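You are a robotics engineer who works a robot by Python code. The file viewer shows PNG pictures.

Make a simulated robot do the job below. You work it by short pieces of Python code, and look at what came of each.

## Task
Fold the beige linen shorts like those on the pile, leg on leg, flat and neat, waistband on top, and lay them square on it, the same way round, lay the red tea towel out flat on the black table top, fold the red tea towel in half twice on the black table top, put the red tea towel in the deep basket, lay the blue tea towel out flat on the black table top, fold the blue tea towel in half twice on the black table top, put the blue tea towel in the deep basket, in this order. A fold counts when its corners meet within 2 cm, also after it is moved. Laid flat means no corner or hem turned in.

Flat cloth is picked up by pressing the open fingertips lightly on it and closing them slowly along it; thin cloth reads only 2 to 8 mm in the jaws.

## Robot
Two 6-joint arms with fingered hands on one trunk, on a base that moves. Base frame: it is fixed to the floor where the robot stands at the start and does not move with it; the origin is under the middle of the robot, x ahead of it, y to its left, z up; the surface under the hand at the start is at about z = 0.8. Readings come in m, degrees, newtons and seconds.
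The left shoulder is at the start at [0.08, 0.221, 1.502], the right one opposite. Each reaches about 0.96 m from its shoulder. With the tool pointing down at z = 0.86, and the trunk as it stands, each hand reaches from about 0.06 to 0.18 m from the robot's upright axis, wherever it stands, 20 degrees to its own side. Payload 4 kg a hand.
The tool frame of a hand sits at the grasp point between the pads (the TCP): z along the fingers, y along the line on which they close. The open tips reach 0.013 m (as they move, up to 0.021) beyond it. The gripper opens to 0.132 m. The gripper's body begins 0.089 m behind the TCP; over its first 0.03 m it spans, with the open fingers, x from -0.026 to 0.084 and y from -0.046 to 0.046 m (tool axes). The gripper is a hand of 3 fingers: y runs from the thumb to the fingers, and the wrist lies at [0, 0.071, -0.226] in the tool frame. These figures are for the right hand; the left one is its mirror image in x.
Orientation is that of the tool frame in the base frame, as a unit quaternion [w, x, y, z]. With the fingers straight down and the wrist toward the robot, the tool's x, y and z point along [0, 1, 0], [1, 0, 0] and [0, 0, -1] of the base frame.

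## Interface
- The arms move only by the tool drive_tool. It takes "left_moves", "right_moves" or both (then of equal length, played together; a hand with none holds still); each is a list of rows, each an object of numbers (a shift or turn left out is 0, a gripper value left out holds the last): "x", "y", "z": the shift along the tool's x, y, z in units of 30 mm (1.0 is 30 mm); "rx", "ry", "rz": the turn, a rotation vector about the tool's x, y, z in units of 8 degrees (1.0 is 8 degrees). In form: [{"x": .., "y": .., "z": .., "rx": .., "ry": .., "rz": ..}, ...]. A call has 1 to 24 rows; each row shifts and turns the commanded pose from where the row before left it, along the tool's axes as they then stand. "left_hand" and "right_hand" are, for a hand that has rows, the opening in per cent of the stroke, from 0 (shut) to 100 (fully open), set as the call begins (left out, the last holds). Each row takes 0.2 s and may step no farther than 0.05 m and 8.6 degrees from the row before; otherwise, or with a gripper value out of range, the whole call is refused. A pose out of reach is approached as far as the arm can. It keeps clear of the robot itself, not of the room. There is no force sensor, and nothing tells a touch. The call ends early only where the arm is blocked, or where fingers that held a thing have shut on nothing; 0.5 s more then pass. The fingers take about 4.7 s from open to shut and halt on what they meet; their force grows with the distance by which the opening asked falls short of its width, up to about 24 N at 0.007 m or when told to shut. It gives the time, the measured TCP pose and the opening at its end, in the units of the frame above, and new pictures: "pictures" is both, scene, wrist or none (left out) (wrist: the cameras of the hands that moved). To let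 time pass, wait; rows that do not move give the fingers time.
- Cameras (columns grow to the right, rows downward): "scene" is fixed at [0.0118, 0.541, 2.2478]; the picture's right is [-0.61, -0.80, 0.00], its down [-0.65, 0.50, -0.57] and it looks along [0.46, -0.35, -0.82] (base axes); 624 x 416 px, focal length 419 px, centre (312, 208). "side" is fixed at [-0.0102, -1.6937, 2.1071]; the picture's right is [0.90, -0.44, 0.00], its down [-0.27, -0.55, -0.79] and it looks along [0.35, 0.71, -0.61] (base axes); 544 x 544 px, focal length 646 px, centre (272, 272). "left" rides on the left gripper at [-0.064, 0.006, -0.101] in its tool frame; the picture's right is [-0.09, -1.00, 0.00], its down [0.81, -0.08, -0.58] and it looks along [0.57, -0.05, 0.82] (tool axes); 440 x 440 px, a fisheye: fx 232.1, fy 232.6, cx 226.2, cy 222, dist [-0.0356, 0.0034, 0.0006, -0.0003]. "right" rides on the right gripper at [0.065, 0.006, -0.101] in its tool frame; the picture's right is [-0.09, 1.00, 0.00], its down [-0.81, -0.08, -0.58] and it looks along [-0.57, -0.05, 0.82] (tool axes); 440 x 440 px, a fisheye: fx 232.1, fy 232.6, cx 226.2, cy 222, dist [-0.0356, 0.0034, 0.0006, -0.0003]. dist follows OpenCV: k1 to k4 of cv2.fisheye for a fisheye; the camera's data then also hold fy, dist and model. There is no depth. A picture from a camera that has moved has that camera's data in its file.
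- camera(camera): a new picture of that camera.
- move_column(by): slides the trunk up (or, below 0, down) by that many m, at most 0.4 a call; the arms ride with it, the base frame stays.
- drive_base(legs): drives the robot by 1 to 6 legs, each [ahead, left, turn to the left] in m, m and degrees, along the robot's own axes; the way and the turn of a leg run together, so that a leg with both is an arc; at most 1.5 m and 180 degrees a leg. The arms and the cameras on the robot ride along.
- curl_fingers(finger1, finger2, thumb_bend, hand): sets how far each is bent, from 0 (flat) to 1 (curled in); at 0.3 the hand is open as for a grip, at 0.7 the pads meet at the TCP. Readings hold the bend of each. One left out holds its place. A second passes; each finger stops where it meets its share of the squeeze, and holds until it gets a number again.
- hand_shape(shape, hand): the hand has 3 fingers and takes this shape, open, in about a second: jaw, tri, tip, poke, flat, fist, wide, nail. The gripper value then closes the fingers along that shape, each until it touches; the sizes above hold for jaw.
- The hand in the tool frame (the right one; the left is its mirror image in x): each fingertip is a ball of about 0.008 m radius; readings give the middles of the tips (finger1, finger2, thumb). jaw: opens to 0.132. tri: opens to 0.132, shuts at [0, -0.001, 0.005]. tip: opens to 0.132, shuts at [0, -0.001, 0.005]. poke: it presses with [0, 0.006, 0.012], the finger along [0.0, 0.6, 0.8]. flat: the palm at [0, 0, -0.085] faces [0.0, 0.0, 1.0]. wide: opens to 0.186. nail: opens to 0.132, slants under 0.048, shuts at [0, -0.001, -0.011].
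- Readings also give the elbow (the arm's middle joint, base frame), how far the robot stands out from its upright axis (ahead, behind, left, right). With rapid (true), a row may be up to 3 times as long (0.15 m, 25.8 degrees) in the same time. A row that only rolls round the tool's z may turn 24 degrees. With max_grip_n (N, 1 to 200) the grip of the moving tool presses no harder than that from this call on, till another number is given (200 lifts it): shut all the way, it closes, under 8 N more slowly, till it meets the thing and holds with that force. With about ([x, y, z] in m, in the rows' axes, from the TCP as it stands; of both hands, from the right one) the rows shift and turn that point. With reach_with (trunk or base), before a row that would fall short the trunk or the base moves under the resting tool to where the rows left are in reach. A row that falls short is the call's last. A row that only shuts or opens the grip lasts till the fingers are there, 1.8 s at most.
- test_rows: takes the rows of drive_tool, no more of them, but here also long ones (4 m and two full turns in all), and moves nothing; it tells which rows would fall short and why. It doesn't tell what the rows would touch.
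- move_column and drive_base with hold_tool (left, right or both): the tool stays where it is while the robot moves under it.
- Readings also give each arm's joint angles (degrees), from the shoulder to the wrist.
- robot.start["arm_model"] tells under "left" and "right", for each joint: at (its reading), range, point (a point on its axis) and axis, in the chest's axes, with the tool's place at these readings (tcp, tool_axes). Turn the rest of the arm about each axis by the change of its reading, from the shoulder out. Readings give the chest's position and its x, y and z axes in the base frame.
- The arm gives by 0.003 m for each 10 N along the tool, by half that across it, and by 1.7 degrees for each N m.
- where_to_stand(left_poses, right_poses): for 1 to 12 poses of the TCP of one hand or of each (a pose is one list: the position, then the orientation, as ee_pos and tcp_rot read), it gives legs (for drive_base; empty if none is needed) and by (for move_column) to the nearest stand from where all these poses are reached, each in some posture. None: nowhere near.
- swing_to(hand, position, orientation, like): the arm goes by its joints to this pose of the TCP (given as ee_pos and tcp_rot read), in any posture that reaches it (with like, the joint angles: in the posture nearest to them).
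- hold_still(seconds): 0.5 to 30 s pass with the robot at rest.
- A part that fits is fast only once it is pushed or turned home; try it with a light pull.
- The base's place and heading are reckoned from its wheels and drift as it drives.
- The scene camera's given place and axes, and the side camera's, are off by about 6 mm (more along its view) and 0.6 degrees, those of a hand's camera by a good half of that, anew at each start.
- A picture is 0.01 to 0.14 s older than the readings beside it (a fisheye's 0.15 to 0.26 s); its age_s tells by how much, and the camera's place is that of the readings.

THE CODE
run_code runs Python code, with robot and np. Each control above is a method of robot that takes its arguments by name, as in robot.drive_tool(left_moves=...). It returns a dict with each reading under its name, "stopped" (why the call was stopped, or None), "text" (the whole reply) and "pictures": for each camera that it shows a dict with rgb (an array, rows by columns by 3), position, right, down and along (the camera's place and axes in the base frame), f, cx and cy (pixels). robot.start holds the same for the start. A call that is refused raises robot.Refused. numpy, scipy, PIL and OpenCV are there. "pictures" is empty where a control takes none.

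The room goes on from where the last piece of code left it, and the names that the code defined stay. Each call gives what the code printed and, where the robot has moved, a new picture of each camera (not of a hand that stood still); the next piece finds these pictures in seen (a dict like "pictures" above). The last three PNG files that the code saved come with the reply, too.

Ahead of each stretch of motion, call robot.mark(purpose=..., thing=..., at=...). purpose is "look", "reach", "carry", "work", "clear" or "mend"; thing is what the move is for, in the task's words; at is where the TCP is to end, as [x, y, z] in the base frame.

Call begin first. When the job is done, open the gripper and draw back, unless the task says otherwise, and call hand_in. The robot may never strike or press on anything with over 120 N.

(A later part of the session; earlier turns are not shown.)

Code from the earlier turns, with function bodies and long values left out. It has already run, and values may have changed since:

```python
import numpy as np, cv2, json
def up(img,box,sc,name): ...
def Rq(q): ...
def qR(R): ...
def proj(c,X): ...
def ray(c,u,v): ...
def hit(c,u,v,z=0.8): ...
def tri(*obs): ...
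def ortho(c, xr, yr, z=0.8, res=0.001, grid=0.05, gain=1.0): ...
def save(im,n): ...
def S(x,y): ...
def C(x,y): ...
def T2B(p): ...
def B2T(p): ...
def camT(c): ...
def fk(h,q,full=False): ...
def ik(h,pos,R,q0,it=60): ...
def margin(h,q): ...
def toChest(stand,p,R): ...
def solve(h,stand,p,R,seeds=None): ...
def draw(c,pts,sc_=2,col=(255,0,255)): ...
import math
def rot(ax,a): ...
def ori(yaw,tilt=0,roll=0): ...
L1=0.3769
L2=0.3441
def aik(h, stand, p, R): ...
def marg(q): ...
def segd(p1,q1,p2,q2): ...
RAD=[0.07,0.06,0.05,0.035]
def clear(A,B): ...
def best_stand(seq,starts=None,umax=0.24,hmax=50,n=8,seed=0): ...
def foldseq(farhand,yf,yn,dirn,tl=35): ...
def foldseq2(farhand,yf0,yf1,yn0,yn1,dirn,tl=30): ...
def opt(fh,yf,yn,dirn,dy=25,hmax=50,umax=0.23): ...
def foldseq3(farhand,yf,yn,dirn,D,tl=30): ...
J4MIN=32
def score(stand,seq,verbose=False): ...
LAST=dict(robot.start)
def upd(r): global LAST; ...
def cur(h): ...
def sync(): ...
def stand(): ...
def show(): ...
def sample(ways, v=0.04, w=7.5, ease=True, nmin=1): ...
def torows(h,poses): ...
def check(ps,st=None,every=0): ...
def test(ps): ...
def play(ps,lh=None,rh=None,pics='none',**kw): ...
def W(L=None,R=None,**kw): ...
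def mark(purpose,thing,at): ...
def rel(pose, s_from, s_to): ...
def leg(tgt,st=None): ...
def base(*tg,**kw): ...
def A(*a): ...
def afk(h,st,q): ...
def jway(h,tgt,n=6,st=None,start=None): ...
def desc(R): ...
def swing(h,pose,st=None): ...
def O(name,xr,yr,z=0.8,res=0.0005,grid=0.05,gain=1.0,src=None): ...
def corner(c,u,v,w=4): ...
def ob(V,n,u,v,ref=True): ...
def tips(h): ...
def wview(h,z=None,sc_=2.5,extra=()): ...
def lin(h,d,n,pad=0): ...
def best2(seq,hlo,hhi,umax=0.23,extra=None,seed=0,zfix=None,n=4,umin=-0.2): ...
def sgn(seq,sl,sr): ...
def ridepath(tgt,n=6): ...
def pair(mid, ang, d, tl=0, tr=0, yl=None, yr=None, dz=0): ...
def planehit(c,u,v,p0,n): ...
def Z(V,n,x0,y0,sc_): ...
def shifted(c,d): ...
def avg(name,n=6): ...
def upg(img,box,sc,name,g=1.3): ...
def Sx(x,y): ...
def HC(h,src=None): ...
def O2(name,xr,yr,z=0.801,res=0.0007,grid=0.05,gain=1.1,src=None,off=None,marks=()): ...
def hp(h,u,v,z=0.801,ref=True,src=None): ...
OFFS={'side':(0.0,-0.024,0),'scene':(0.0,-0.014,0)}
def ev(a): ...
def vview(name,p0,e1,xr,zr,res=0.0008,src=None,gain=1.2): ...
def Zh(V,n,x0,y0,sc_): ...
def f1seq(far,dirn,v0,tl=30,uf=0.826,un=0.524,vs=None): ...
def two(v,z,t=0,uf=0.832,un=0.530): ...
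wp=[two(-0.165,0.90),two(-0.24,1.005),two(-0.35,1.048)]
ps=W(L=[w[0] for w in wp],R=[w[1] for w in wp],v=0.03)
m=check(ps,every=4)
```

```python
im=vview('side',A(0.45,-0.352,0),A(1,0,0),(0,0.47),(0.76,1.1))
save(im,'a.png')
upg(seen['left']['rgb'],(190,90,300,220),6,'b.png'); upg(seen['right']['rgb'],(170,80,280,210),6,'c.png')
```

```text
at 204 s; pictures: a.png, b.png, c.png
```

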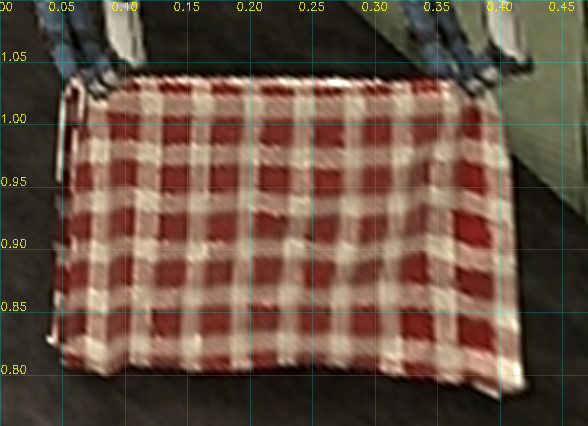

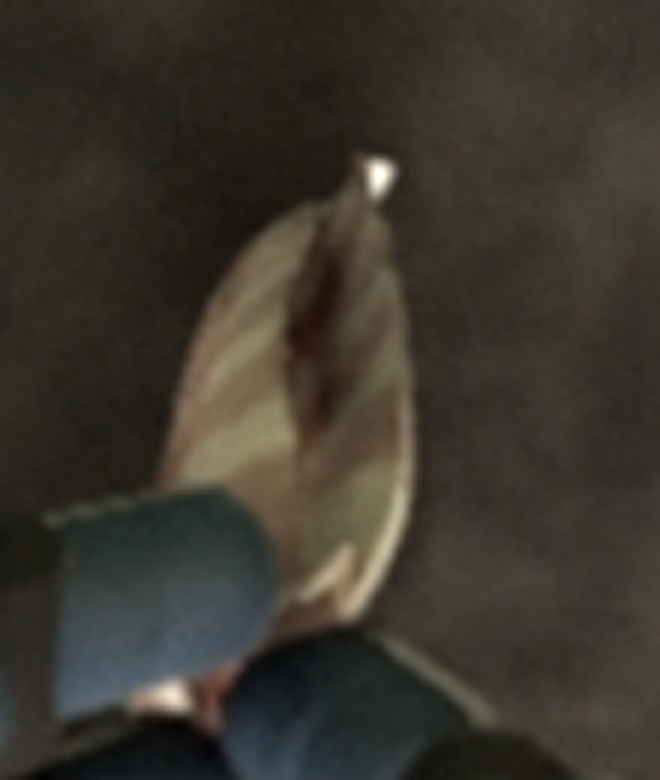

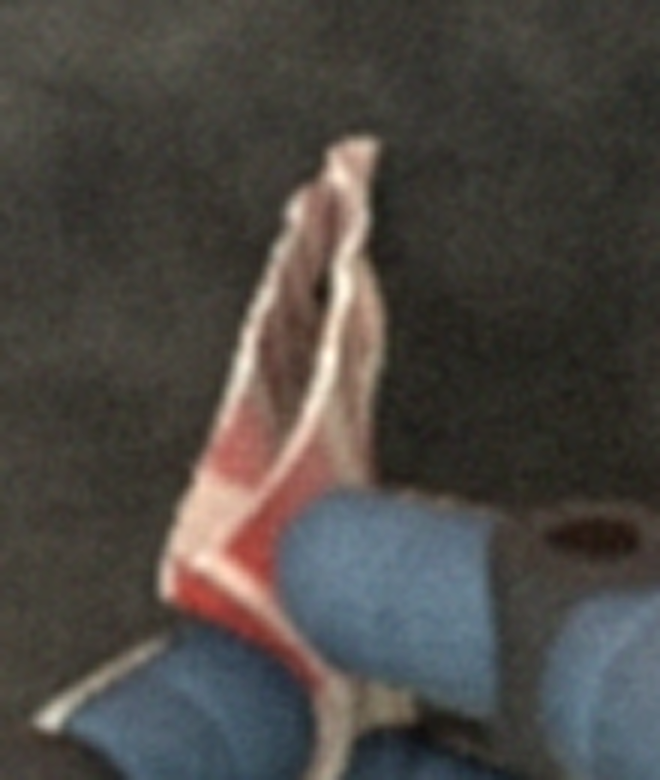

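```python
for ve,tl in((-0.10,30),(-0.11,30),(-0.11,35),(-0.12,35)):
    wp=[two(-0.335,1.025,-3),two(-0.225,0.925,-tl*0.6),two(ve,0.824,-tl)]
    ps=W(L=[w[0] for w in wp],R=[w[1] for w in wp],v=0.025)
    print(ve,tl); m=check(ps,every=50)
```

```text
-0.1 30
0 {'left': [-1.0, 38.0, 64.0, 28.0, -70.0, 136.0], 'right': [-28.0, 13.0, 102.0, -39.0, -97.0, -121.0]} 0.106
15 {'left': [32.0, 11.0, 58.0, 75.0, -69.0, 74.0], 'right': [-71.0, 21.0, 43.0, -61.0, -101.0, -56.0]} 0.035
rows 16 margin (13.9, 'right', 14, [-71.0, 19.0, 47.0, -61.0, -101.0, -59.0]) clear (0.026, 12) jump 8 minj4 43
-0.11 30
0 {'left': [-1.0, 37.0, 64.0, 28.0, -70.0, 136.0], 'right': [-28.0, 13.0, 102.0, -39.0, -97.0, -121.0]} 0.106
14 {'left': [31.0, 11.0, 57.0, 76.0, -68.0, 74.0], 'right': [-70.0, 20.0, 44.0, -61.0, -100.0, -57.0]} 0.039
rows 15 margin (14.5, 'right', 13, [-69.0, 18.0, 49.0, -62.0, -100.0, -60.0]) clear (0.029, 11) jump 8 minj4 44
-0.11 35
0 {'left': [-1.0, 37.0, 64.0, 28.0, -70.0, 136.0], 'right': [-28.0, 13.0, 102.0, -39.0, -97.0, -121.0]} 0.106
14 {'left': [32.0, 12.0, 53.0, 82.0, -70.0, 69.0], 'right': [-72.0, 25.0, 34.0, -64.0, -102.0, -52.0]} 0.048
rows 15 margin (13.0, 'right', 13, [-71.0, 22.0, 40.0, -64.0, -102.0, -56.0]) clear (0.029, 10) jump 10 minj4 34
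-0.12 35
0 {'left': [-1.0, 37.0, 64.0, 28.0, -70.0, 136.0], 'right': [-28.0, 13.0, 102.0, -39.0, -97.0, -121.0]} 0.106
14 {'left': [31.0, 13.0, 52.0, 82.0, -69.0, 69.0], 'right': [-71.0, 23.0, 36.0, -64.0, -101.0, -53.0]} 0.051
rows 15 margin (13.5, 'right', 13, [-70.0, 21.0, 42.0, -65.0, -101.0, -57.0]) clear (0.031, 10) jump 10 minj4 36
at 204 s; pictures: none, as the robot has not moved
```

```python
tl=32
wp=[two(-0.335,1.025,-3),two(-0.225,0.925,-tl*0.6),two(-0.105,0.824,-tl)]
ps=W(L=[w[0] for w in wp],R=[w[1] for w in wp],v=0.025)
m=check(ps); play(ps,pics='wrist'); show()
r=robot.camera(camera='side'); seen['side']=r['pictures']['side']
up(seen['side']['rgb'],(150,150,350,330),5,'a.png')
save(O2('side',(0.45,0.92),(-0.46,0.06),res=0.0007),'c.png')
```

```text
rows 15 margin (13.5, 'right', 13, [-71.0, 20.0, 45.0, -62.0, -101.0, -58.0]) clear (0.028, 11) jump 9 minj4 40
t 209.1 stand [0.213, 0.094, -47.2, 1.502]
left [0.8317, -0.1045, 0.8243] (89.8, -31.9, 0.2) cmd-meas [0.3, -0.5, -0.3] w 0.0 bend [0.72, 0.72, 0.69] q [32.3, 11.1, 0.0, 57.1, 77.9, -70.0, 72.8]
right [0.5301, -0.1045, 0.8243] (90.0, -31.7, -0.1) cmd-meas [-0.1, -0.5, -0.3] w 0.0 bend [0.71, 0.71, 0.71] q [-71.7, 21.8, 0.0, 41.4, -62.2, -101.9, -56.1]
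at 209 s; pictures: scene, right, left, side, a.png, c.png
```

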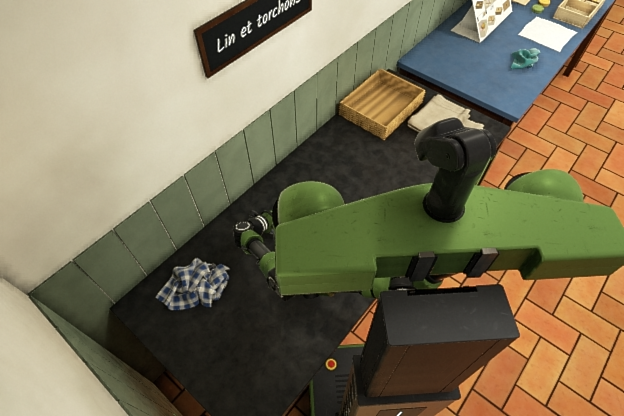

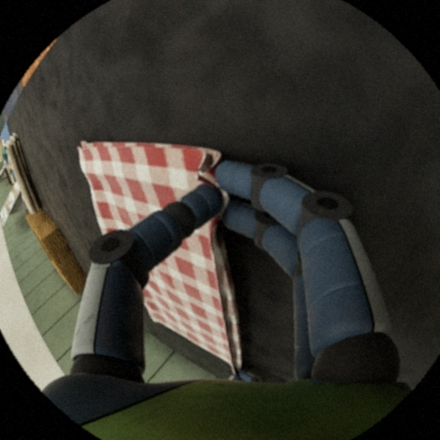

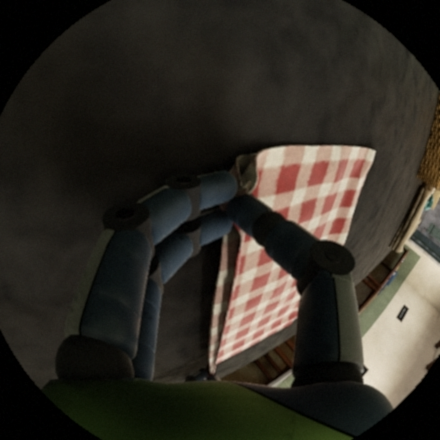

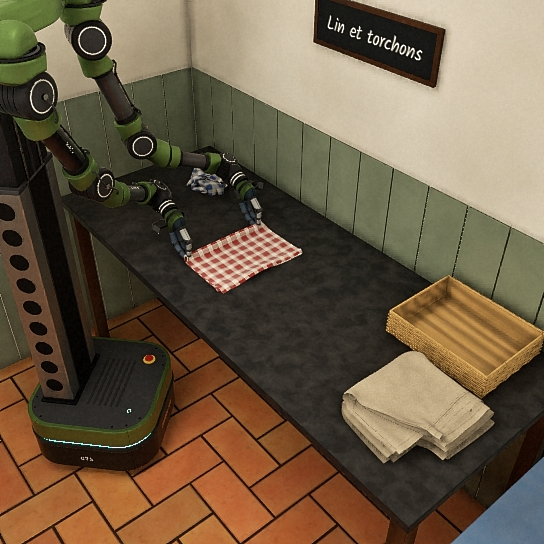

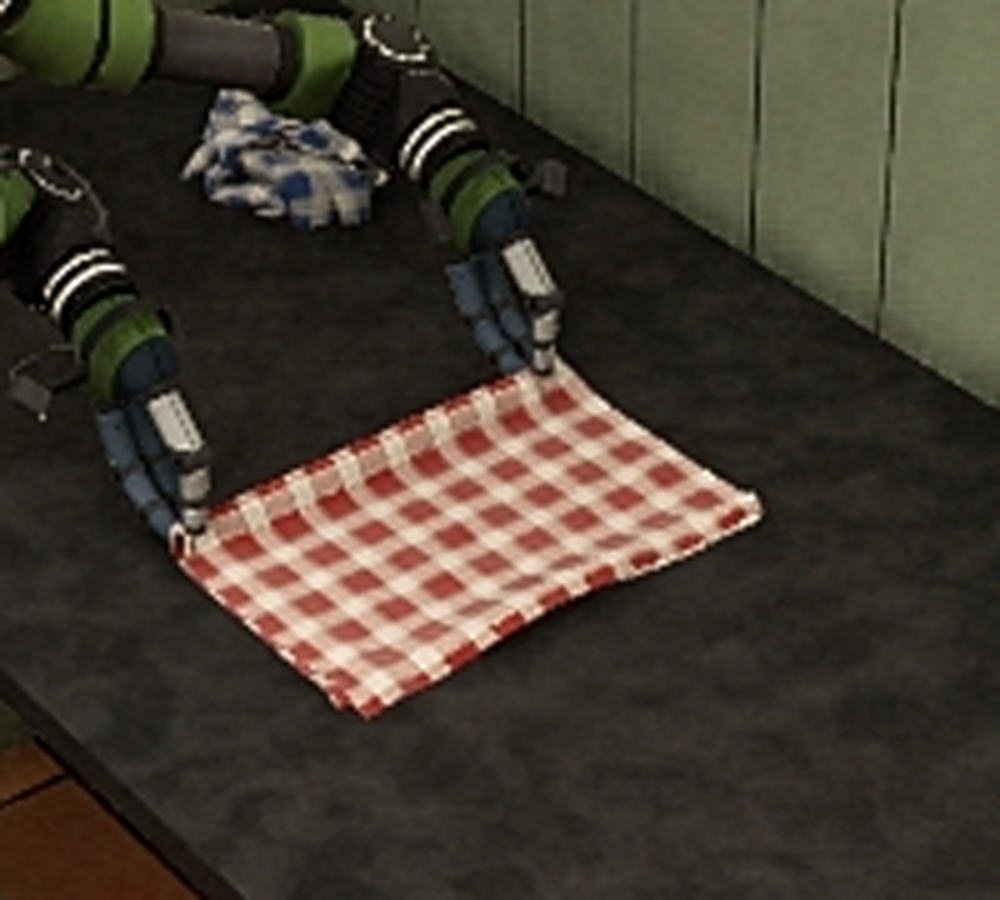

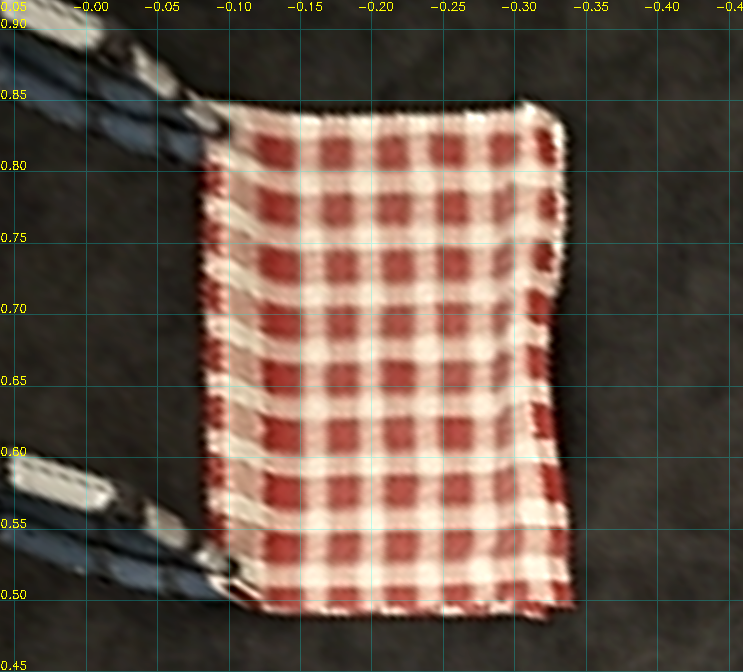

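```python
for c in('left','right'):
    r=robot.camera(camera=c); seen[c]=r['pictures'][c]
upg(seen['left']['rgb'],(200,130,400,390),4,'a.png'); upg(seen['right']['rgb'],(60,125,260,385),4,'b.png')
up(seen['side']['rgb'],(205,235,315,300),10,'c.png')
```

```text
at 209 s; pictures: a.png, b.png, c.png
```

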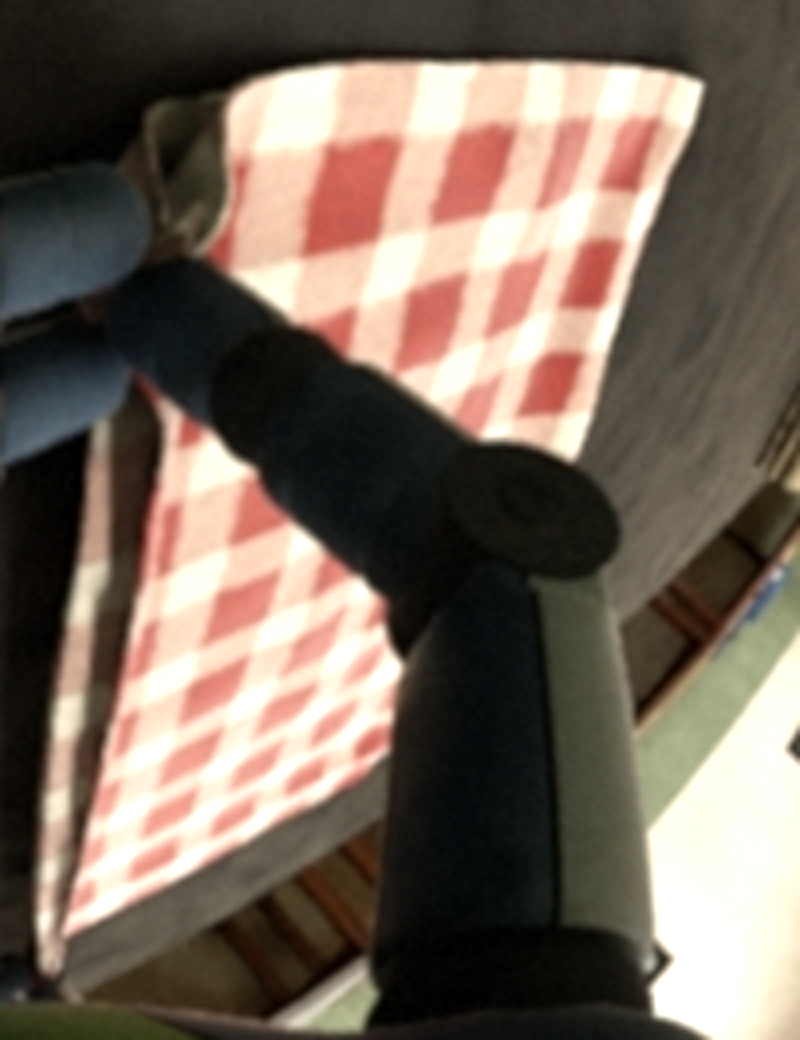

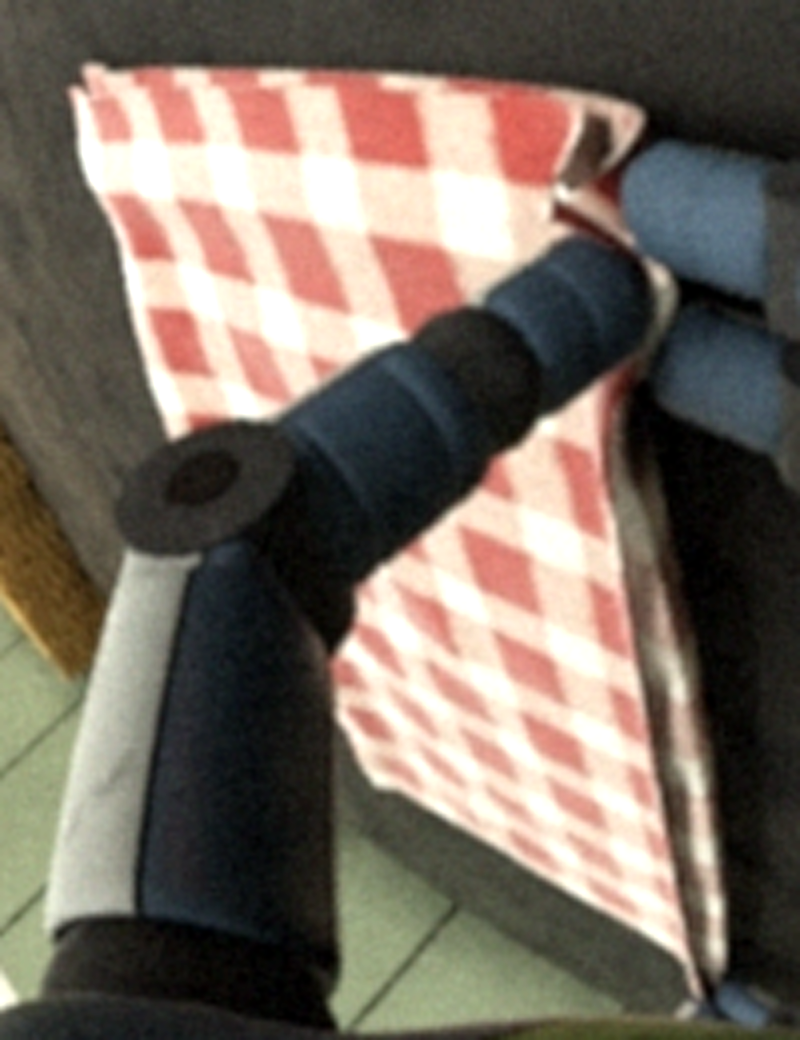

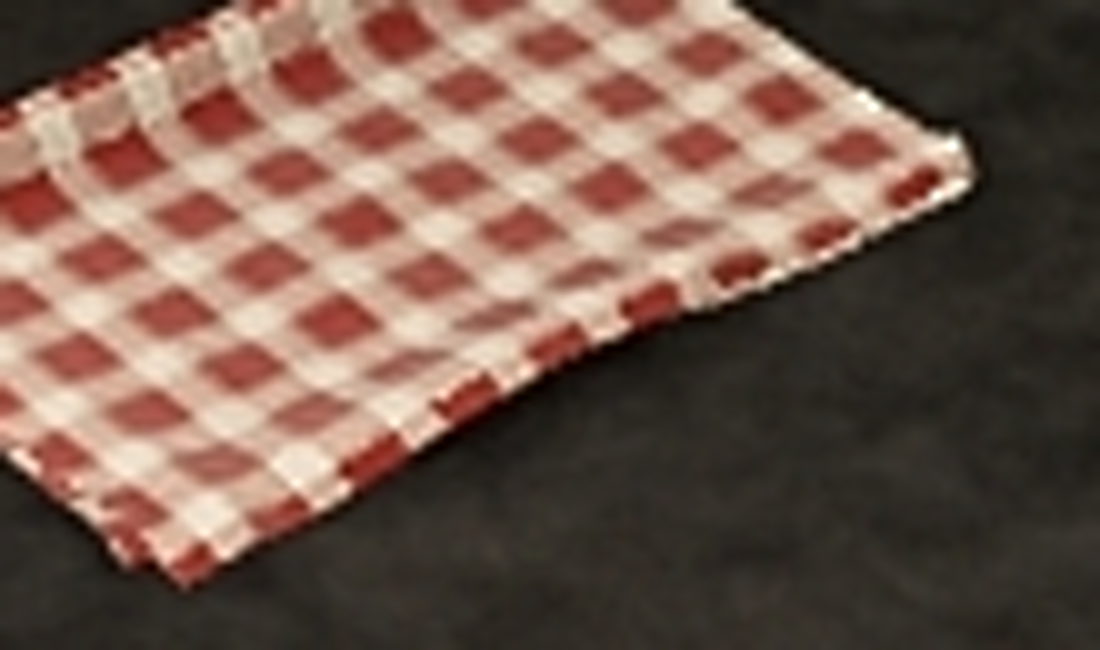

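```python
cs=camT(seen['side']); cr=HC('right'); cl=HC('left')
for nm,p,q in(('near top',(223.5,293.4),(78,147.5)),('near bot',(217.8,291.5),(81.7,141.2))):
    for z in(0.802,0.806,0.812):
        print(nm,z,hit(cs,*p,z).round(4),hit(cr,*q,z).round(4))
save(O2('right',(0.45,0.92),(-0.46,0.06),res=0.0007,z=0.804),'b.png');save(O2('left',(0.45,0.92),(-0.46,0.06),res=0.0007,z=0.804),'a.png')
up(seen['right']['rgb'],(65,130,125,190),14,'c.png')
```

```text
near top 0.802 [ 0.496  -0.3196  0.802 ] [ 0.5109 -0.3322  0.802 ]
near top 0.806 [ 0.4933 -0.3237  0.806 ] [ 0.5093 -0.3214  0.806 ]
near top 0.812 [ 0.4893 -0.3298  0.812 ] [ 0.5069 -0.3052  0.812 ]
near bot 0.802 [ 0.4874 -0.3004  0.802 ] [ 0.5029 -0.3132  0.802 ]
near bot 0.806 [ 0.4847 -0.3046  0.806 ] [ 0.5016 -0.3031  0.806 ]
near bot 0.812 [ 0.4808 -0.3108  0.812 ] [ 0.4997 -0.2879  0.812 ]
at 209 s; pictures: b.png, a.png, c.png
```

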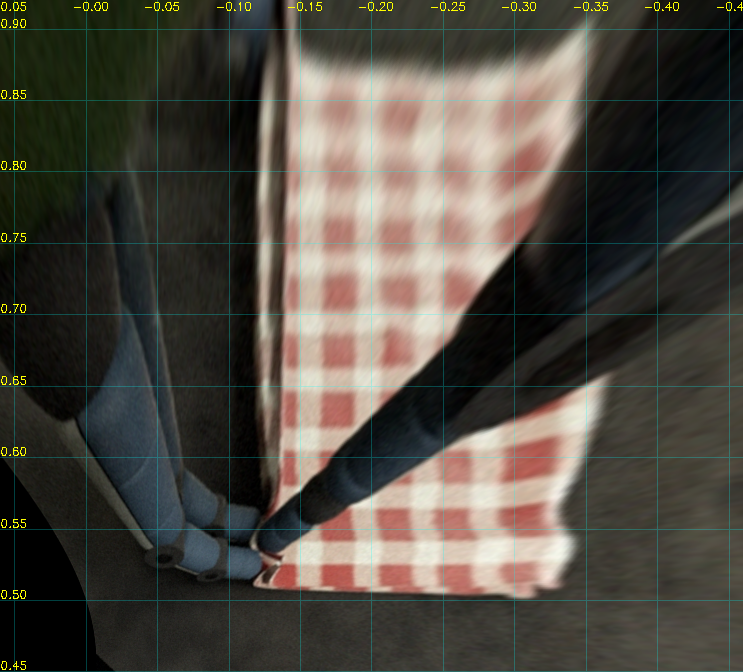

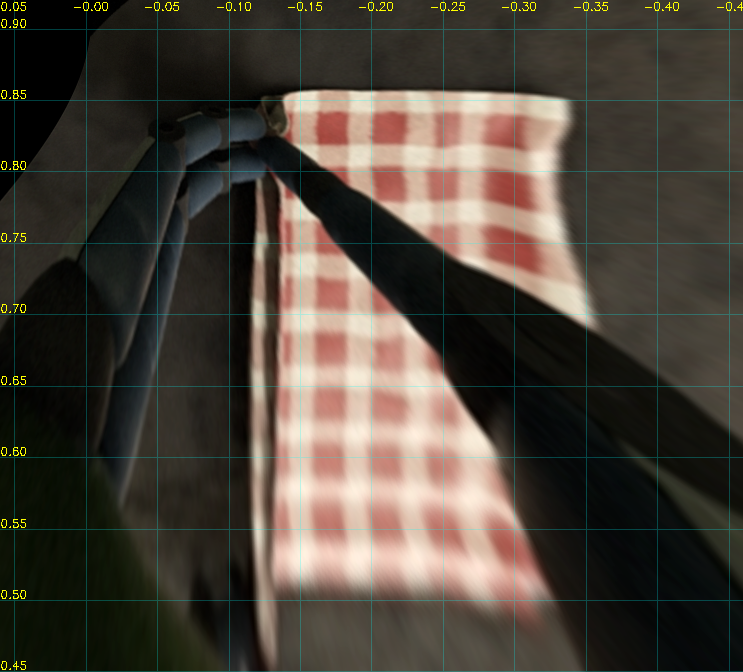

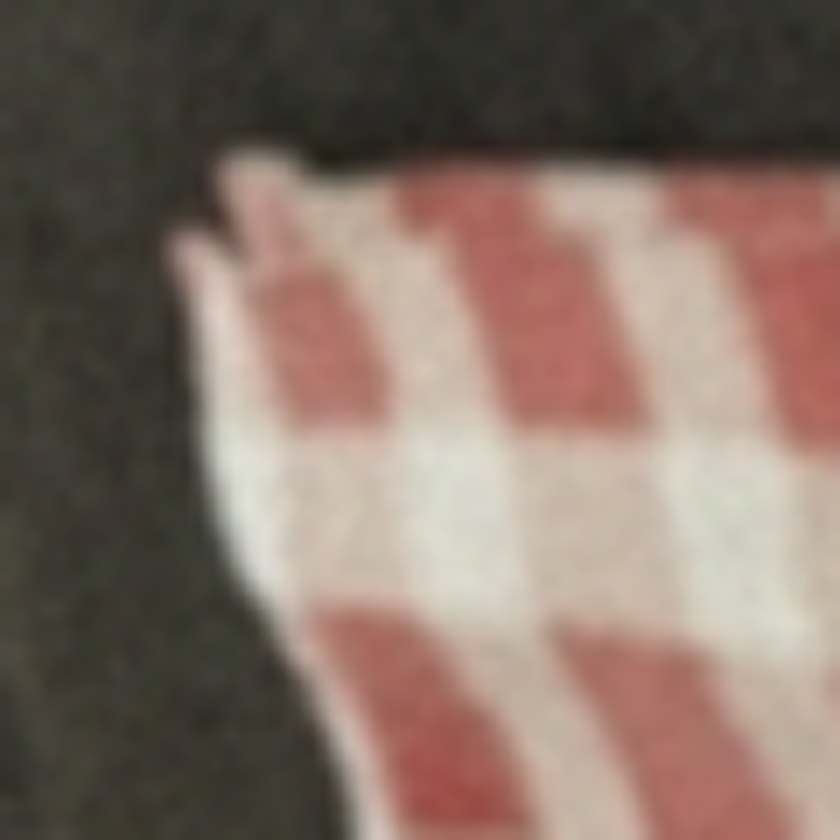

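```python
def camAt(h,pose):
    c=HC(h); p,R=cur(h); c2=dict(c); M=pose[1]@R.T
    c2['position']=pose[0]+M@(c['position']-p)
    for k in('right','down','along'): c2[k]=M@c[k]
    return c2
cr0=camAt('right',(A(0.5303,-0.3499,1.0488),ori(90.1,0,0.1)))
cl0=camAt('left',(A(0.831,-0.3503,1.0478),ori(89.9,0.2,-0.1)))
for off in((0.0155,0.0),(0.0155,-0.005)):
    cs=shifted(camT(seen['side']),off)
    print('front',tri((cr0,219.2,115),(cs,227.5,293.6)),tri((cr0,219.2,115),(cs,225.6,292.4)))
    print('back',tri((cr0,225.8,105),(cs,223.4,290.6)),tri((cr0,232.5,103.3),(cs,223.4,290.6)))
    print('far',tri((cl0,190+385/6,90+165/6),(cs,150+815/5,130+622/5)),tri((cl0,190+358/6,90+155/6),(cs,150+795/5,130+643/5)))
for v,t in((-0.08,25),(-0.06,20),(-0.05,15),(-0.04,10),(-0.06,25)):
    print(v,t,score(stand(),[two(v,0.824,-t)],True))
print(score(stand(),[two(-0.40,1.05,0),two(-0.42,1.05,-10),two(-0.44,1.05,-20)],True))
```

```text
Traceback (most recent call last):
  File "code125", line 9, in <module>
    cs=shifted(camT(seen['side']),off)
  File "code57", line 5, in shifted
    c=dict(c); c['position']=c['position']+A(*d); return c
                             ~~~~~~~~~~~~~^~~~~~
ValueError: operands could not be broadcast together with shapes (3,) (2,)
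at 209 s; pictures: none, as the robot has not moved
```

```python
print(OFFS)
for off in((0.0155,0.0,0),(0.0155,-0.008,0)):
    cs=shifted(camT(seen['side']),off)
    print('front',tri((cr0,219.2,115),(cs,227.5,293.6)),tri((cr0,219.2,115),(cs,225.6,292.4)))
    print('back',tri((cr0,225.8,105),(cs,223.4,290.6)),tri((cr0,232.5,103.3),(cs,223.4,290.6)))
    print('far',tri((cl0,190+385/6,90+165/6),(cs,150+815/5,130+622/5)),tri((cl0,190+358/6,90+155/6),(cs,150+795/5,130+643/5)))
for v,t in((-0.08,25),(-0.06,20),(-0.05,15),(-0.04,10),(-0.06,25)):
    print(v,t,score(stand(),[two(v,0.824,-t)],True))
print(score(stand(),[two(-0.40,1.05,0),two(-0.42,1.05,-10),two(-0.44,1.05,-20)],True))
```

```text
{'side': (0.0, -0.024, 0), 'scene': (0.0, -0.014, 0)}
front (array([ 0.51227238, -0.35406975,  0.82526203]), [0.0073, 0.0073]) (array([ 0.50912247, -0.35274075,  0.8316859 ]), [0.0097, 0.0097])
back (array([ 0.50026582, -0.34471292,  0.83620503]), [0.0042, 0.0042]) (array([ 0.50192178, -0.33693152,  0.8296546 ]), [0.0013, 0.0013])
far (array([ 0.84388043, -0.38176885,  0.83815901]), [0.0067, 0.0067]) (array([ 0.83930647, -0.37463013,  0.81827538]), [0.0112, 0.0112])
front (array([ 0.51482907, -0.35514286,  0.81892089]), [0.0055, 0.0055]) (array([ 0.51166822, -0.35380293,  0.82536548]), [0.0079, 0.0079])
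back (array([ 0.50261865, -0.34570114,  0.83007765]), [0.0023, 0.0023]) (array([ 0.50428143, -0.33779458,  0.82349126]), [0.0007, 0.0007])
far (array([ 0.84534699, -0.38417047,  0.83454679]), [0.0039, 0.0039]) (array([ 0.84078492, -0.37696506,  0.8145987 ]), [0.0084, 0.0084])
{'left': [33.0, 9.0, 63.0, 69.0, -70.0, 79.0], 'right': [-72.0, 20.0, 48.0, -57.0, -101.0, -59.0]} clr 0.021
-0.08 25 8.423205609273833
{'left': [33.0, 8.0, 67.0, 63.0, -70.0, 83.0], 'right': [-72.0, 18.0, 52.0, -52.0, -100.0, -60.0]} clr 0.009
-0.06 20 3.587662204548714
{'left': [32.0, 8.0, 69.0, 57.0, -70.0, 88.0], 'right': [-72.0, 17.0, 57.0, -49.0, -99.0, -62.0]} clr 0.003
-0.05 15 1.1974046774025415
{'left': [31.0, 7.0, 71.0, 51.0, -71.0, 92.0], 'right': [-71.0, 15.0, 61.0, -45.0, -98.0, -64.0]} clr -0.000
-0.04 10 -0.19305099498662104
{'left': [35.0, 8.0, 64.0, 68.0, -72.0, 78.0], 'right': [-74.0, 22.0, 45.0, -55.0, -102.0, -56.0]} clr 0.014
-0.06 25 5.679213459651356
{'left': [-5.0, 48.0, 46.0, 26.0, -64.0, 137.0], 'right': [-20.0, 17.0, 99.0, -35.0, -95.0, -126.0]} clr 0.118
{'left': [-4.0, 45.0, 50.0, 35.0, -58.0, 132.0], 'right': [-22.0, 15.0, 99.0, -44.0, -89.0, -124.0]} clr 0.115
{'left': [-3.0, 42.0, 51.0, 45.0, -51.0, 125.0], 'right': [-24.0, 14.0, 98.0, -53.0, -82.0, -120.0]} clr 0.112
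14.106289300951907
at 209 s; pictures: none, as the robot has not moved
```

```python
wp=[two(-0.135,0.92,-20),two(-0.20,1.01,-10),two(-0.29,1.05,-8),two(-0.41,1.05,-8)]
ps=W(L=[w[0] for w in wp],R=[w[1] for w in wp],v=0.03)
m=check(ps,every=3)
```

```text
0 {'left': [31.0, 10.0, 62.0, 75.0, -69.0, 77.0], 'right': [-71.0, 18.0, 49.0, -62.0, -103.0, -61.0]} 0.026
3 {'left': [23.0, 8.0, 83.0, 57.0, -70.0, 104.0], 'right': [-63.0, 9.0, 83.0, -59.0, -105.0, -83.0]} 0.004
6 {'left': [15.0, 15.0, 90.0, 43.0, -76.0, 122.0], 'right': [-54.0, 7.0, 100.0, -54.0, -105.0, -100.0]} 0.046
9 {'left': [7.0, 24.0, 85.0, 36.0, -76.0, 132.0], 'right': [-42.0, 9.0, 107.0, -50.0, -103.0, -113.0]} 0.082
12 {'left': [0.0, 35.0, 69.0, 33.0, -68.0, 135.0], 'right': [-30.0, 12.0, 104.0, -45.0, -96.0, -120.0]} 0.103
15 {'left': [-4.0, 44.0, 52.0, 33.0, -60.0, 134.0], 'right': [-23.0, 15.0, 99.0, -42.0, -90.0, -124.0]} 0.114
rows 16 margin (9.5, 'right', 6, [-54.0, 7.0, 100.0, -54.0, -105.0, -100.0]) clear (-0.0, 2) jump 14 minj4 49
at 209 s; pictures: none, as the robot has not moved
```

```python
for wp in ([two(-0.17,0.92,-10),two(-0.22,1.01,-3),two(-0.30,1.05,-3),two(-0.41,1.05,-5)],
           [two(-0.16,0.90,-5),two(-0.21,1.0,0),two(-0.30,1.05,0),two(-0.41,1.05,-5)],
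           [two(-0.18,0.90,-18),two(-0.23,1.0,-5),two(-0.31,1.05,-3),two(-0.41,1.05,-5)]):
    ps=W(L=[w[0] for w in wp],R=[w[1] for w in wp],v=0.03); m=check(ps)
```

```text
rows 16 margin (10.8, 'right', 8, [-42.0, 9.0, 105.0, -44.0, -104.0, -111.0]) clear (0.019, 1) jump 15 minj4 49
rows 17 margin (10.3, 'right', 9, [-39.0, 10.0, 106.0, -41.0, -105.0, -112.0]) clear (0.022, 1) jump 15 minj4 49
rows 16 margin (12.6, 'right', 9, [-38.0, 10.0, 106.0, -44.0, -102.0, -114.0]) clear (0.027, 2) jump 13 minj4 48
at 209 s; pictures: none, as the robot has not moved
```

```python
wp=[two(-0.18,0.90,-18),two(-0.225,1.0,-5),two(-0.30,1.052,-3),two(-0.41,1.052,-5)]
ps=W(L=[w[0] for w in wp],R=[w[1] for w in wp],v=0.03); m=check(ps)
mark('mend','red tea towel',(0.832,-0.105,0.824))
play(ps,pics='wrist'); show()
for c in('side','left','right'):
    r=robot.camera(camera=c); seen[c]=r['pictures'][c]
HANG=dict(seen)
up(seen['side']['rgb'],(210,190,340,320),8,'a.png')
upg(seen['left']['rgb'],(170,90,300,390),4,'b.png'); upg(seen['right']['rgb'],(160,80,290,380),4,'c.png')
```

```text
rows 16 margin (11.7, 'right', 9, [-39.0, 10.0, 106.0, -44.0, -103.0, -114.0]) clear (0.027, 2) jump 13 minj4 48
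t 212.9 stand [0.213, 0.094, -47.2, 1.502]
left [0.8315, -0.4102, 1.0523] (90.2, -5.0, -0.0) cmd-meas [0.5, 0.2, -0.3] w 0.0 bend [0.72, 0.72, 0.69] q [-4.1, 45.6, 0.0, 51.8, 29.6, -62.5, 136.1]
right [0.5306, -0.4097, 1.0528] (90.0, -4.8, 0.2) cmd-meas [-0.6, -0.3, -0.8] w 0.0 bend [0.71, 0.71, 0.71] q [-21.8, 16.8, 0.0, 99.7, -39.5, -92.4, -126.3]
at 213 s; pictures: scene, right, left, side, a.png, b.png, c.png
```

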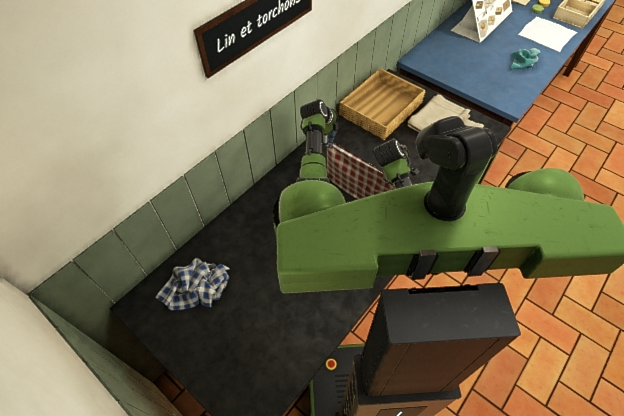

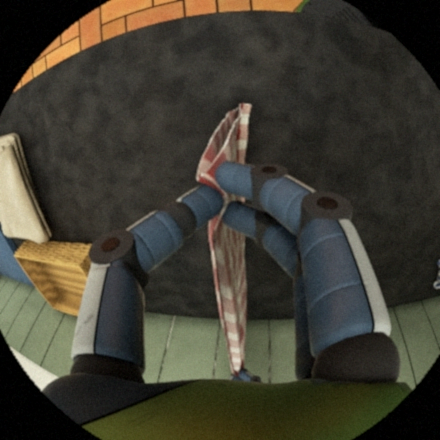

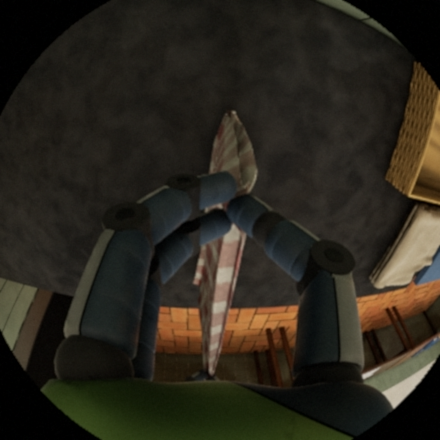

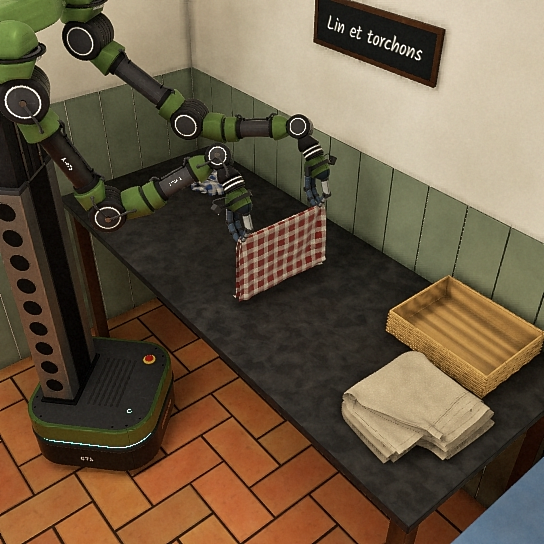

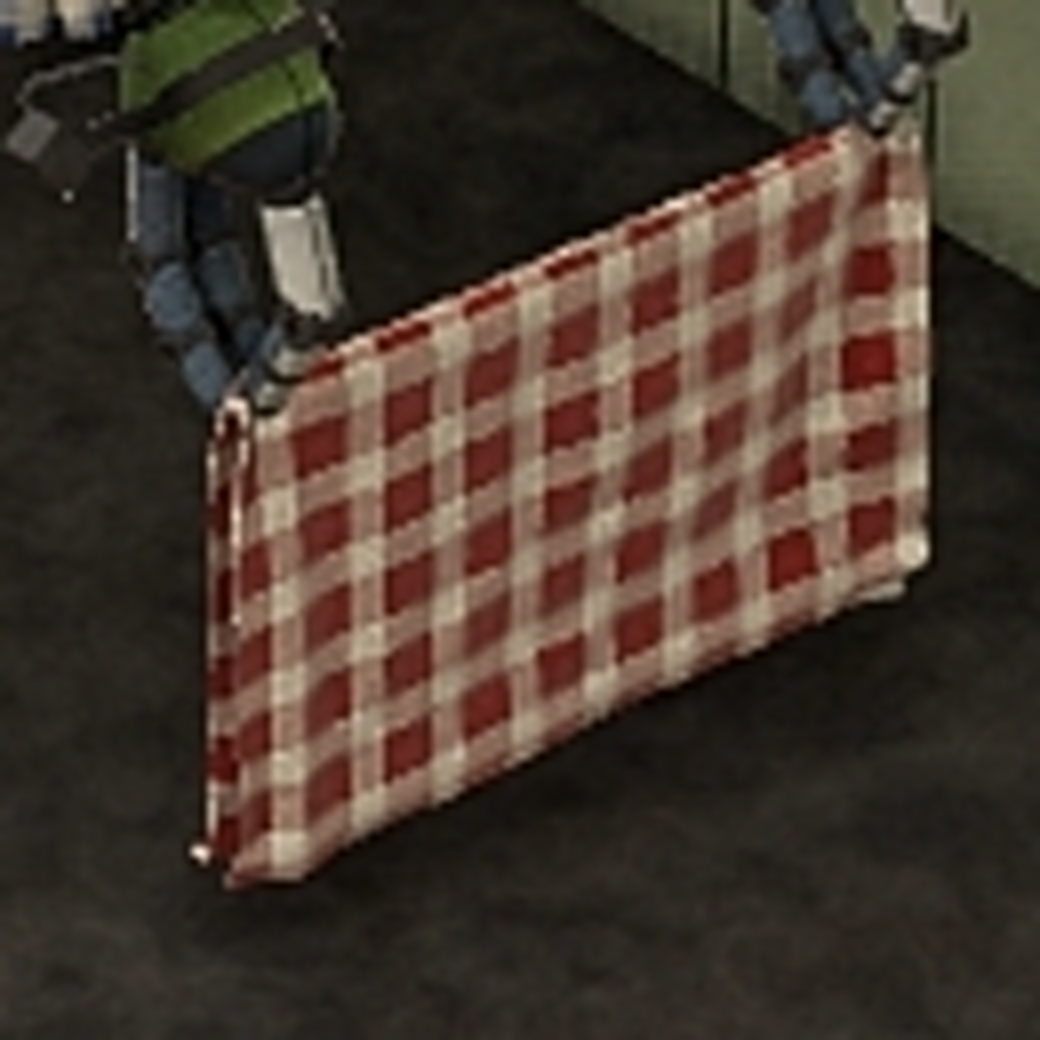

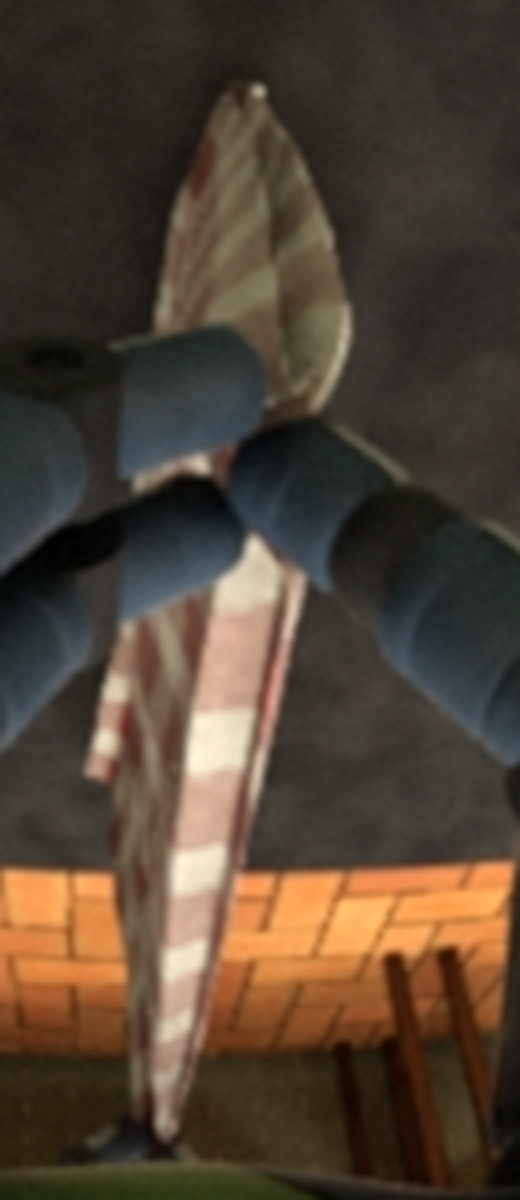

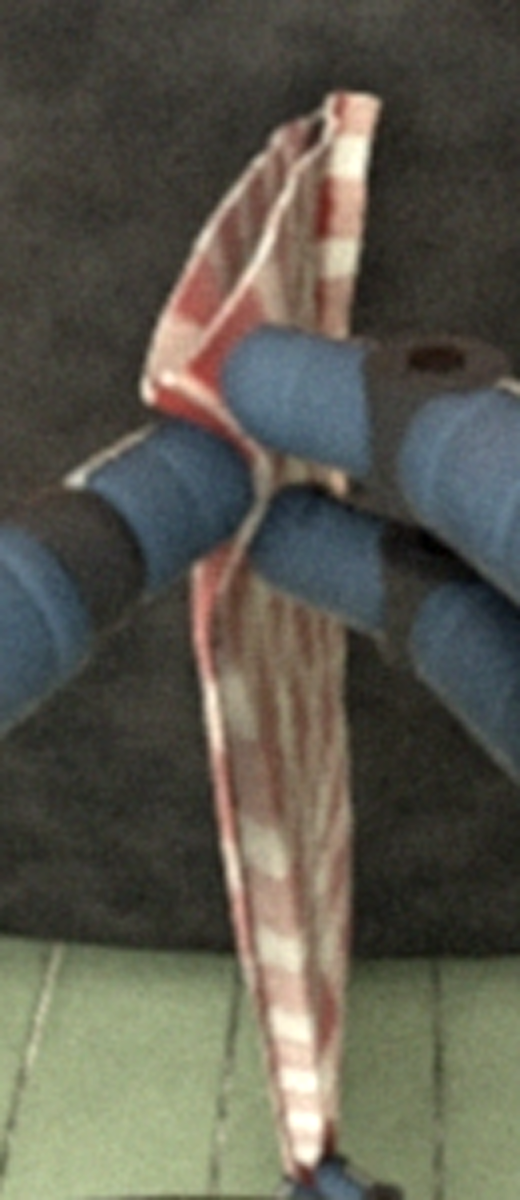

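```python
def layseq(mid0,yaw,d,tl,t0=0,run=0.25,z0=1.035,z1=0.824,n=4,sgn_=-1):
    e=A(math.cos(math.radians(yaw)),math.sin(math.radians(yaw)),0)*sgn_
    out=[]
    for s in np.linspace(0,1,n):
        m=A(mid0[0],mid0[1],z0+(z1-z0)*s)+e*run*s; t=t0+(tl-t0)*s
        out.append(pair(m,yaw,d,t,t))
    return out
for yaw in(90,75,110,130):
  for tl,t0 in((25,0),(10,0),(10,-10)):
    um=0.60 if yaw<=90 else 0.50
    seq=layseq((um if yaw!=75 else 0.63,-0.2),yaw,0.302,tl,t0)
    b=best2(seq,-90,20,umax=0.24,extra=sgn(seq,1,-1),n=2); print(yaw,tl,t0,b)
```

```text
90 25 0 ((0.235, 0.045, -76.9, 1.472), 4.5)
90 10 0 ((0.24, 0.045, -75.3, 1.522), 10.0)
90 10 -10 ((0.24, 0.098, -76.9, 1.467), 11.6)
75 25 0 ((0.24, 0.143, -87.5, 1.393), -2.2)
75 10 0 ((0.24, 0.164, -87.6, 1.428), 3.1)
75 10 -10 ((0.24, 0.216, -89.2, 1.339), 3.8)
110 25 0 ((0.219, -0.09, -60.2, 1.573), 13.5)
110 10 0 ((0.192, -0.068, -59.3, 1.58), 17.8)
110 10 -10 ((0.165, -0.044, -59.4, 1.551), 16.7)
130 25 0 ((0.172, -0.193, -40.2, 1.552), 12.8)
130 10 0 ((0.132, -0.168, -39.4, 1.551), 16.9)
130 10 -10 ((0.141, -0.167, -39.5, 1.558), 16.9)
at 213 s; pictures: none, as the robot has not moved
```

```python
res={}
for yaw,um,tl,t0 in((90,0.58,20,-10),(90,0.60,20,-10),(90,0.62,15,-10),(90,0.64,10,-10),(90,0.68,5,-10),(100,0.58,20,-10),(100,0.60,20,-10)):
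    seq=layseq((um,-0.41),yaw,0.302,tl,t0,run=0.245,z0=1.03)
    b=best2(seq,-90,20,umax=0.24,extra=sgn(seq,1,-1),n=2,zfix=1.502); print(yaw,um,tl,t0,b); res[(yaw,um)]=(b,seq)
b,seq=res[(90,0.60)]; score(b[0],seq,True)
print({k:LAST[k] for k in LAST if 'stand' in k or 'ahead' in k or 'out' in k})
```

```text
90 0.58 20 -10 ((0.24, -0.189, -66.8, 1.502), 3.2)
90 0.6 20 -10 ((0.24, -0.181, -69.6, 1.502), -1.0)
90 0.62 15 -10 ((0.24, -0.173, -69.6, 1.502), -0.4)
90 0.64 10 -10 ((0.24, -0.167, -69.6, 1.502), -0.4)
90 0.68 5 -10 ((0.24, -0.183, -67.3, 1.502), -5.4)
100 0.58 20 -10 ((0.24, -0.207, -64.9, 1.502), 10.4)
100 0.6 20 -10 ((0.24, -0.198, -68.5, 1.502), 7.3)
{'left': [46.0, -10.0, 125.0, 44.0, -90.0, 124.0], 'right': [-75.0, 3.0, 111.0, -54.0, -109.0, -106.0]} clr -0.002
{'left': [28.0, -2.0, 108.0, 29.0, -79.0, 133.0], 'right': [-57.0, 3.0, 103.0, -39.0, -94.0, -109.0]} clr 0.083
{'left': [17.0, 11.0, 83.0, 19.0, -70.0, 140.0], 'right': [-41.0, 9.0, 86.0, -26.0, -80.0, -117.0]} clr 0.121
{'left': [9.0, 36.0, 31.0, 12.0, -51.0, 144.0], 'right': [-29.0, 23.0, 54.0, -16.0, -65.0, -125.0]} clr 0.152
{'stands out': [0.84, 0.29, 0.3, 0.31], "left joints allow a turn about the tool's z of": [40.0, -20.0], "right joints allow a turn about the tool's z of": [40.0, -40.0]}
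at 213 s; pictures: none, as the robot has not moved
```

```python
res={}
for yaw,um,tl,t0,run in((90,0.59,20,0,0.22),(90,0.59,15,0,0.22),(90,0.61,15,0,0.22),(90,0.61,20,5,0.22),(90,0.63,12,0,0.22),(95,0.59,20,0,0.22),(100,0.58,20,0,0.22),(100,0.58,25,0,0.22)):
    seq=layseq((um,-0.41),yaw,0.302,tl,t0,run=run,z0=1.035)
    b=best2(seq,-90,20,umax=0.24,extra=sgn(seq,1,-1),n=3,zfix=1.502); print(yaw,um,tl,t0,b); res[(yaw,um,tl)]=(b,seq)
b,seq=res[(90,0.59,20)]; score(b[0],seq,True); print(J4MIN,RAD,L1,L2)
```

```text
90 0.59 20 0 ((0.24, -0.143, -76.7, 1.502), 9.7)
90 0.59 15 0 ((0.24, -0.126, -76.6, 1.502), 11.1)
90 0.61 15 0 ((0.24, -0.139, -75.7, 1.502), 10.0)
90 0.61 20 5 ((0.24, -0.154, -75.8, 1.502), 7.8)
90 0.63 12 0 ((0.24, -0.144, -74.5, 1.502), 9.6)
95 0.59 20 0 ((0.24, -0.159, -72.8, 1.502), 11.0)
100 0.58 20 0 ((0.24, -0.168, -69.3, 1.502), 13.0)
100 0.58 25 0 ((0.24, -0.188, -69.2, 1.502), 11.2)
{'left': [45.0, -6.0, 126.0, 33.0, -95.0, 132.0], 'right': [-67.0, 6.0, 111.0, -41.0, -105.0, -115.0]} clr 0.041
{'left': [32.0, 0.0, 108.0, 23.0, -84.0, 137.0], 'right': [-54.0, 8.0, 99.0, -30.0, -92.0, -118.0]} clr 0.098
{'left': [23.0, 11.0, 83.0, 16.0, -73.0, 142.0], 'right': [-43.0, 14.0, 78.0, -22.0, -78.0, -122.0]} clr 0.125
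{'left': [16.0, 30.0, 42.0, 12.0, -55.0, 145.0], 'right': [-34.0, 30.0, 42.0, -17.0, -60.0, -126.0]} clr 0.149
32 [0.07, 0.06, 0.05, 0.035] 0.3769 0.3441
at 213 s; pictures: none, as the robot has not moved
```

```python
S7=(0.238,-0.14,-76,1.502)
def standsalong(tgt,n=6):
    st=stand(); l=leg(tgt); out=[]
    for t in np.linspace(0,1,n+1):
        a=l[2]*t; ar=math.radians(a); d=A(l[0],l[1],0)*t
        if abs(ar)>1e-6: d=rot('z',a/2)@d*math.sin(ar/2)/(ar/2)
        p=A(st[0],st[1],0)+rot('z',st[2])@d; out.append((p[0],p[1],st[2]+a,st[3]))
    return out
hold=two(-0.41,1.048,0,uf=0.751,un=0.449)
for s_ in standsalong(S7): print(np.round(s_,3),round(score(s_,[hold],True),1))
print(leg(S7))
```

```text
{'left': [-11.0, 40.0, 62.0, 21.0, -68.0, 146.0], 'right': [-14.0, 8.0, 111.0, -32.0, -94.0, -133.0]} clr 0.138
[  0.213   0.094 -47.2     1.502] 20.8
{'left': [-5.0, 30.0, 79.0, 21.0, -75.0, 148.0], 'right': [-23.0, 7.0, 113.0, -34.0, -96.0, -130.0]} clr 0.137
[  0.225   0.056 -52.      1.502] 18.6
{'left': [2.0, 21.0, 93.0, 22.0, -81.0, 148.0], 'right': [-32.0, 6.0, 114.0, -36.0, -99.0, -128.0]} clr 0.133
[ 2.340e-01  1.800e-02 -5.680e+01  1.502e+00] 16.4
{'left': [10.0, 13.0, 104.0, 23.0, -85.0, 146.0], 'right': [-40.0, 5.0, 115.0, -37.0, -101.0, -125.0]} clr 0.127
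[ 2.400e-01 -2.100e-02 -6.160e+01  1.502e+00] 14.2
{'left': [19.0, 7.0, 113.0, 26.0, -89.0, 144.0], 'right': [-49.0, 6.0, 114.0, -39.0, -103.0, -122.0]} clr 0.116
[ 2.430e-01 -6.100e-02 -6.640e+01  1.502e+00] 12.1
{'left': [31.0, 1.0, 120.0, 29.0, -92.0, 139.0], 'right': [-58.0, 7.0, 113.0, -40.0, -105.0, -119.0]} clr 0.089
[  0.242  -0.101 -71.2     1.502] 10.1
{'left': [44.0, -4.0, 125.0, 33.0, -97.0, 133.0], 'right': [-67.0, 8.0, 111.0, -41.0, -107.0, -116.0]} clr 0.041
[  0.238  -0.14  -76.      1.502] 8.3
[0.22, -0.0903, -28.8]
at 213 s; pictures: none, as the robot has not moved
```

```python
mark('mend','red tea towel',(0.751,-0.635,0.824))
ps=W(L=[hold[0]],R=[hold[1]],v=0.03); check(ps); play(ps)
r=base(S7,hold_tool='both'); show()
for c in('side','left','right'):
    r=robot.camera(camera=c); seen[c]=r['pictures'][c]
```

```text
rows 5 margin (20.8, 'right', 4, [-14.0, 8.0, 111.0, -32.0, -94.0, -133.0]) clear (0.119, 0) jump 4 minj4 51
legs [[0.22, -0.0903, -28.8]] -> [0.236, -0.141, -75.8, 1.502]
t 221.4 stand [0.236, -0.141, -75.8, 1.502]
left [0.7546, -0.4036, 1.0486] (90.6, 0.1, -0.1) cmd-meas [0.0, 0.0, 0.0] w 0.0 bend [0.72, 0.72, 0.69] q [44.5, -3.4, 0.0, 125.5, 33.3, -96.8, 133.4]
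right [0.4535, -0.4066, 1.0486] (90.6, 0.1, -0.0) cmd-meas [0.0, 0.0, 0.0] w 0.0 bend [0.71, 0.71, 0.71] q [-67.0, 8.8, 0.0, 111.1, -41.5, -106.9, -116.5]
at 222 s; pictures: scene, right, left, side
```

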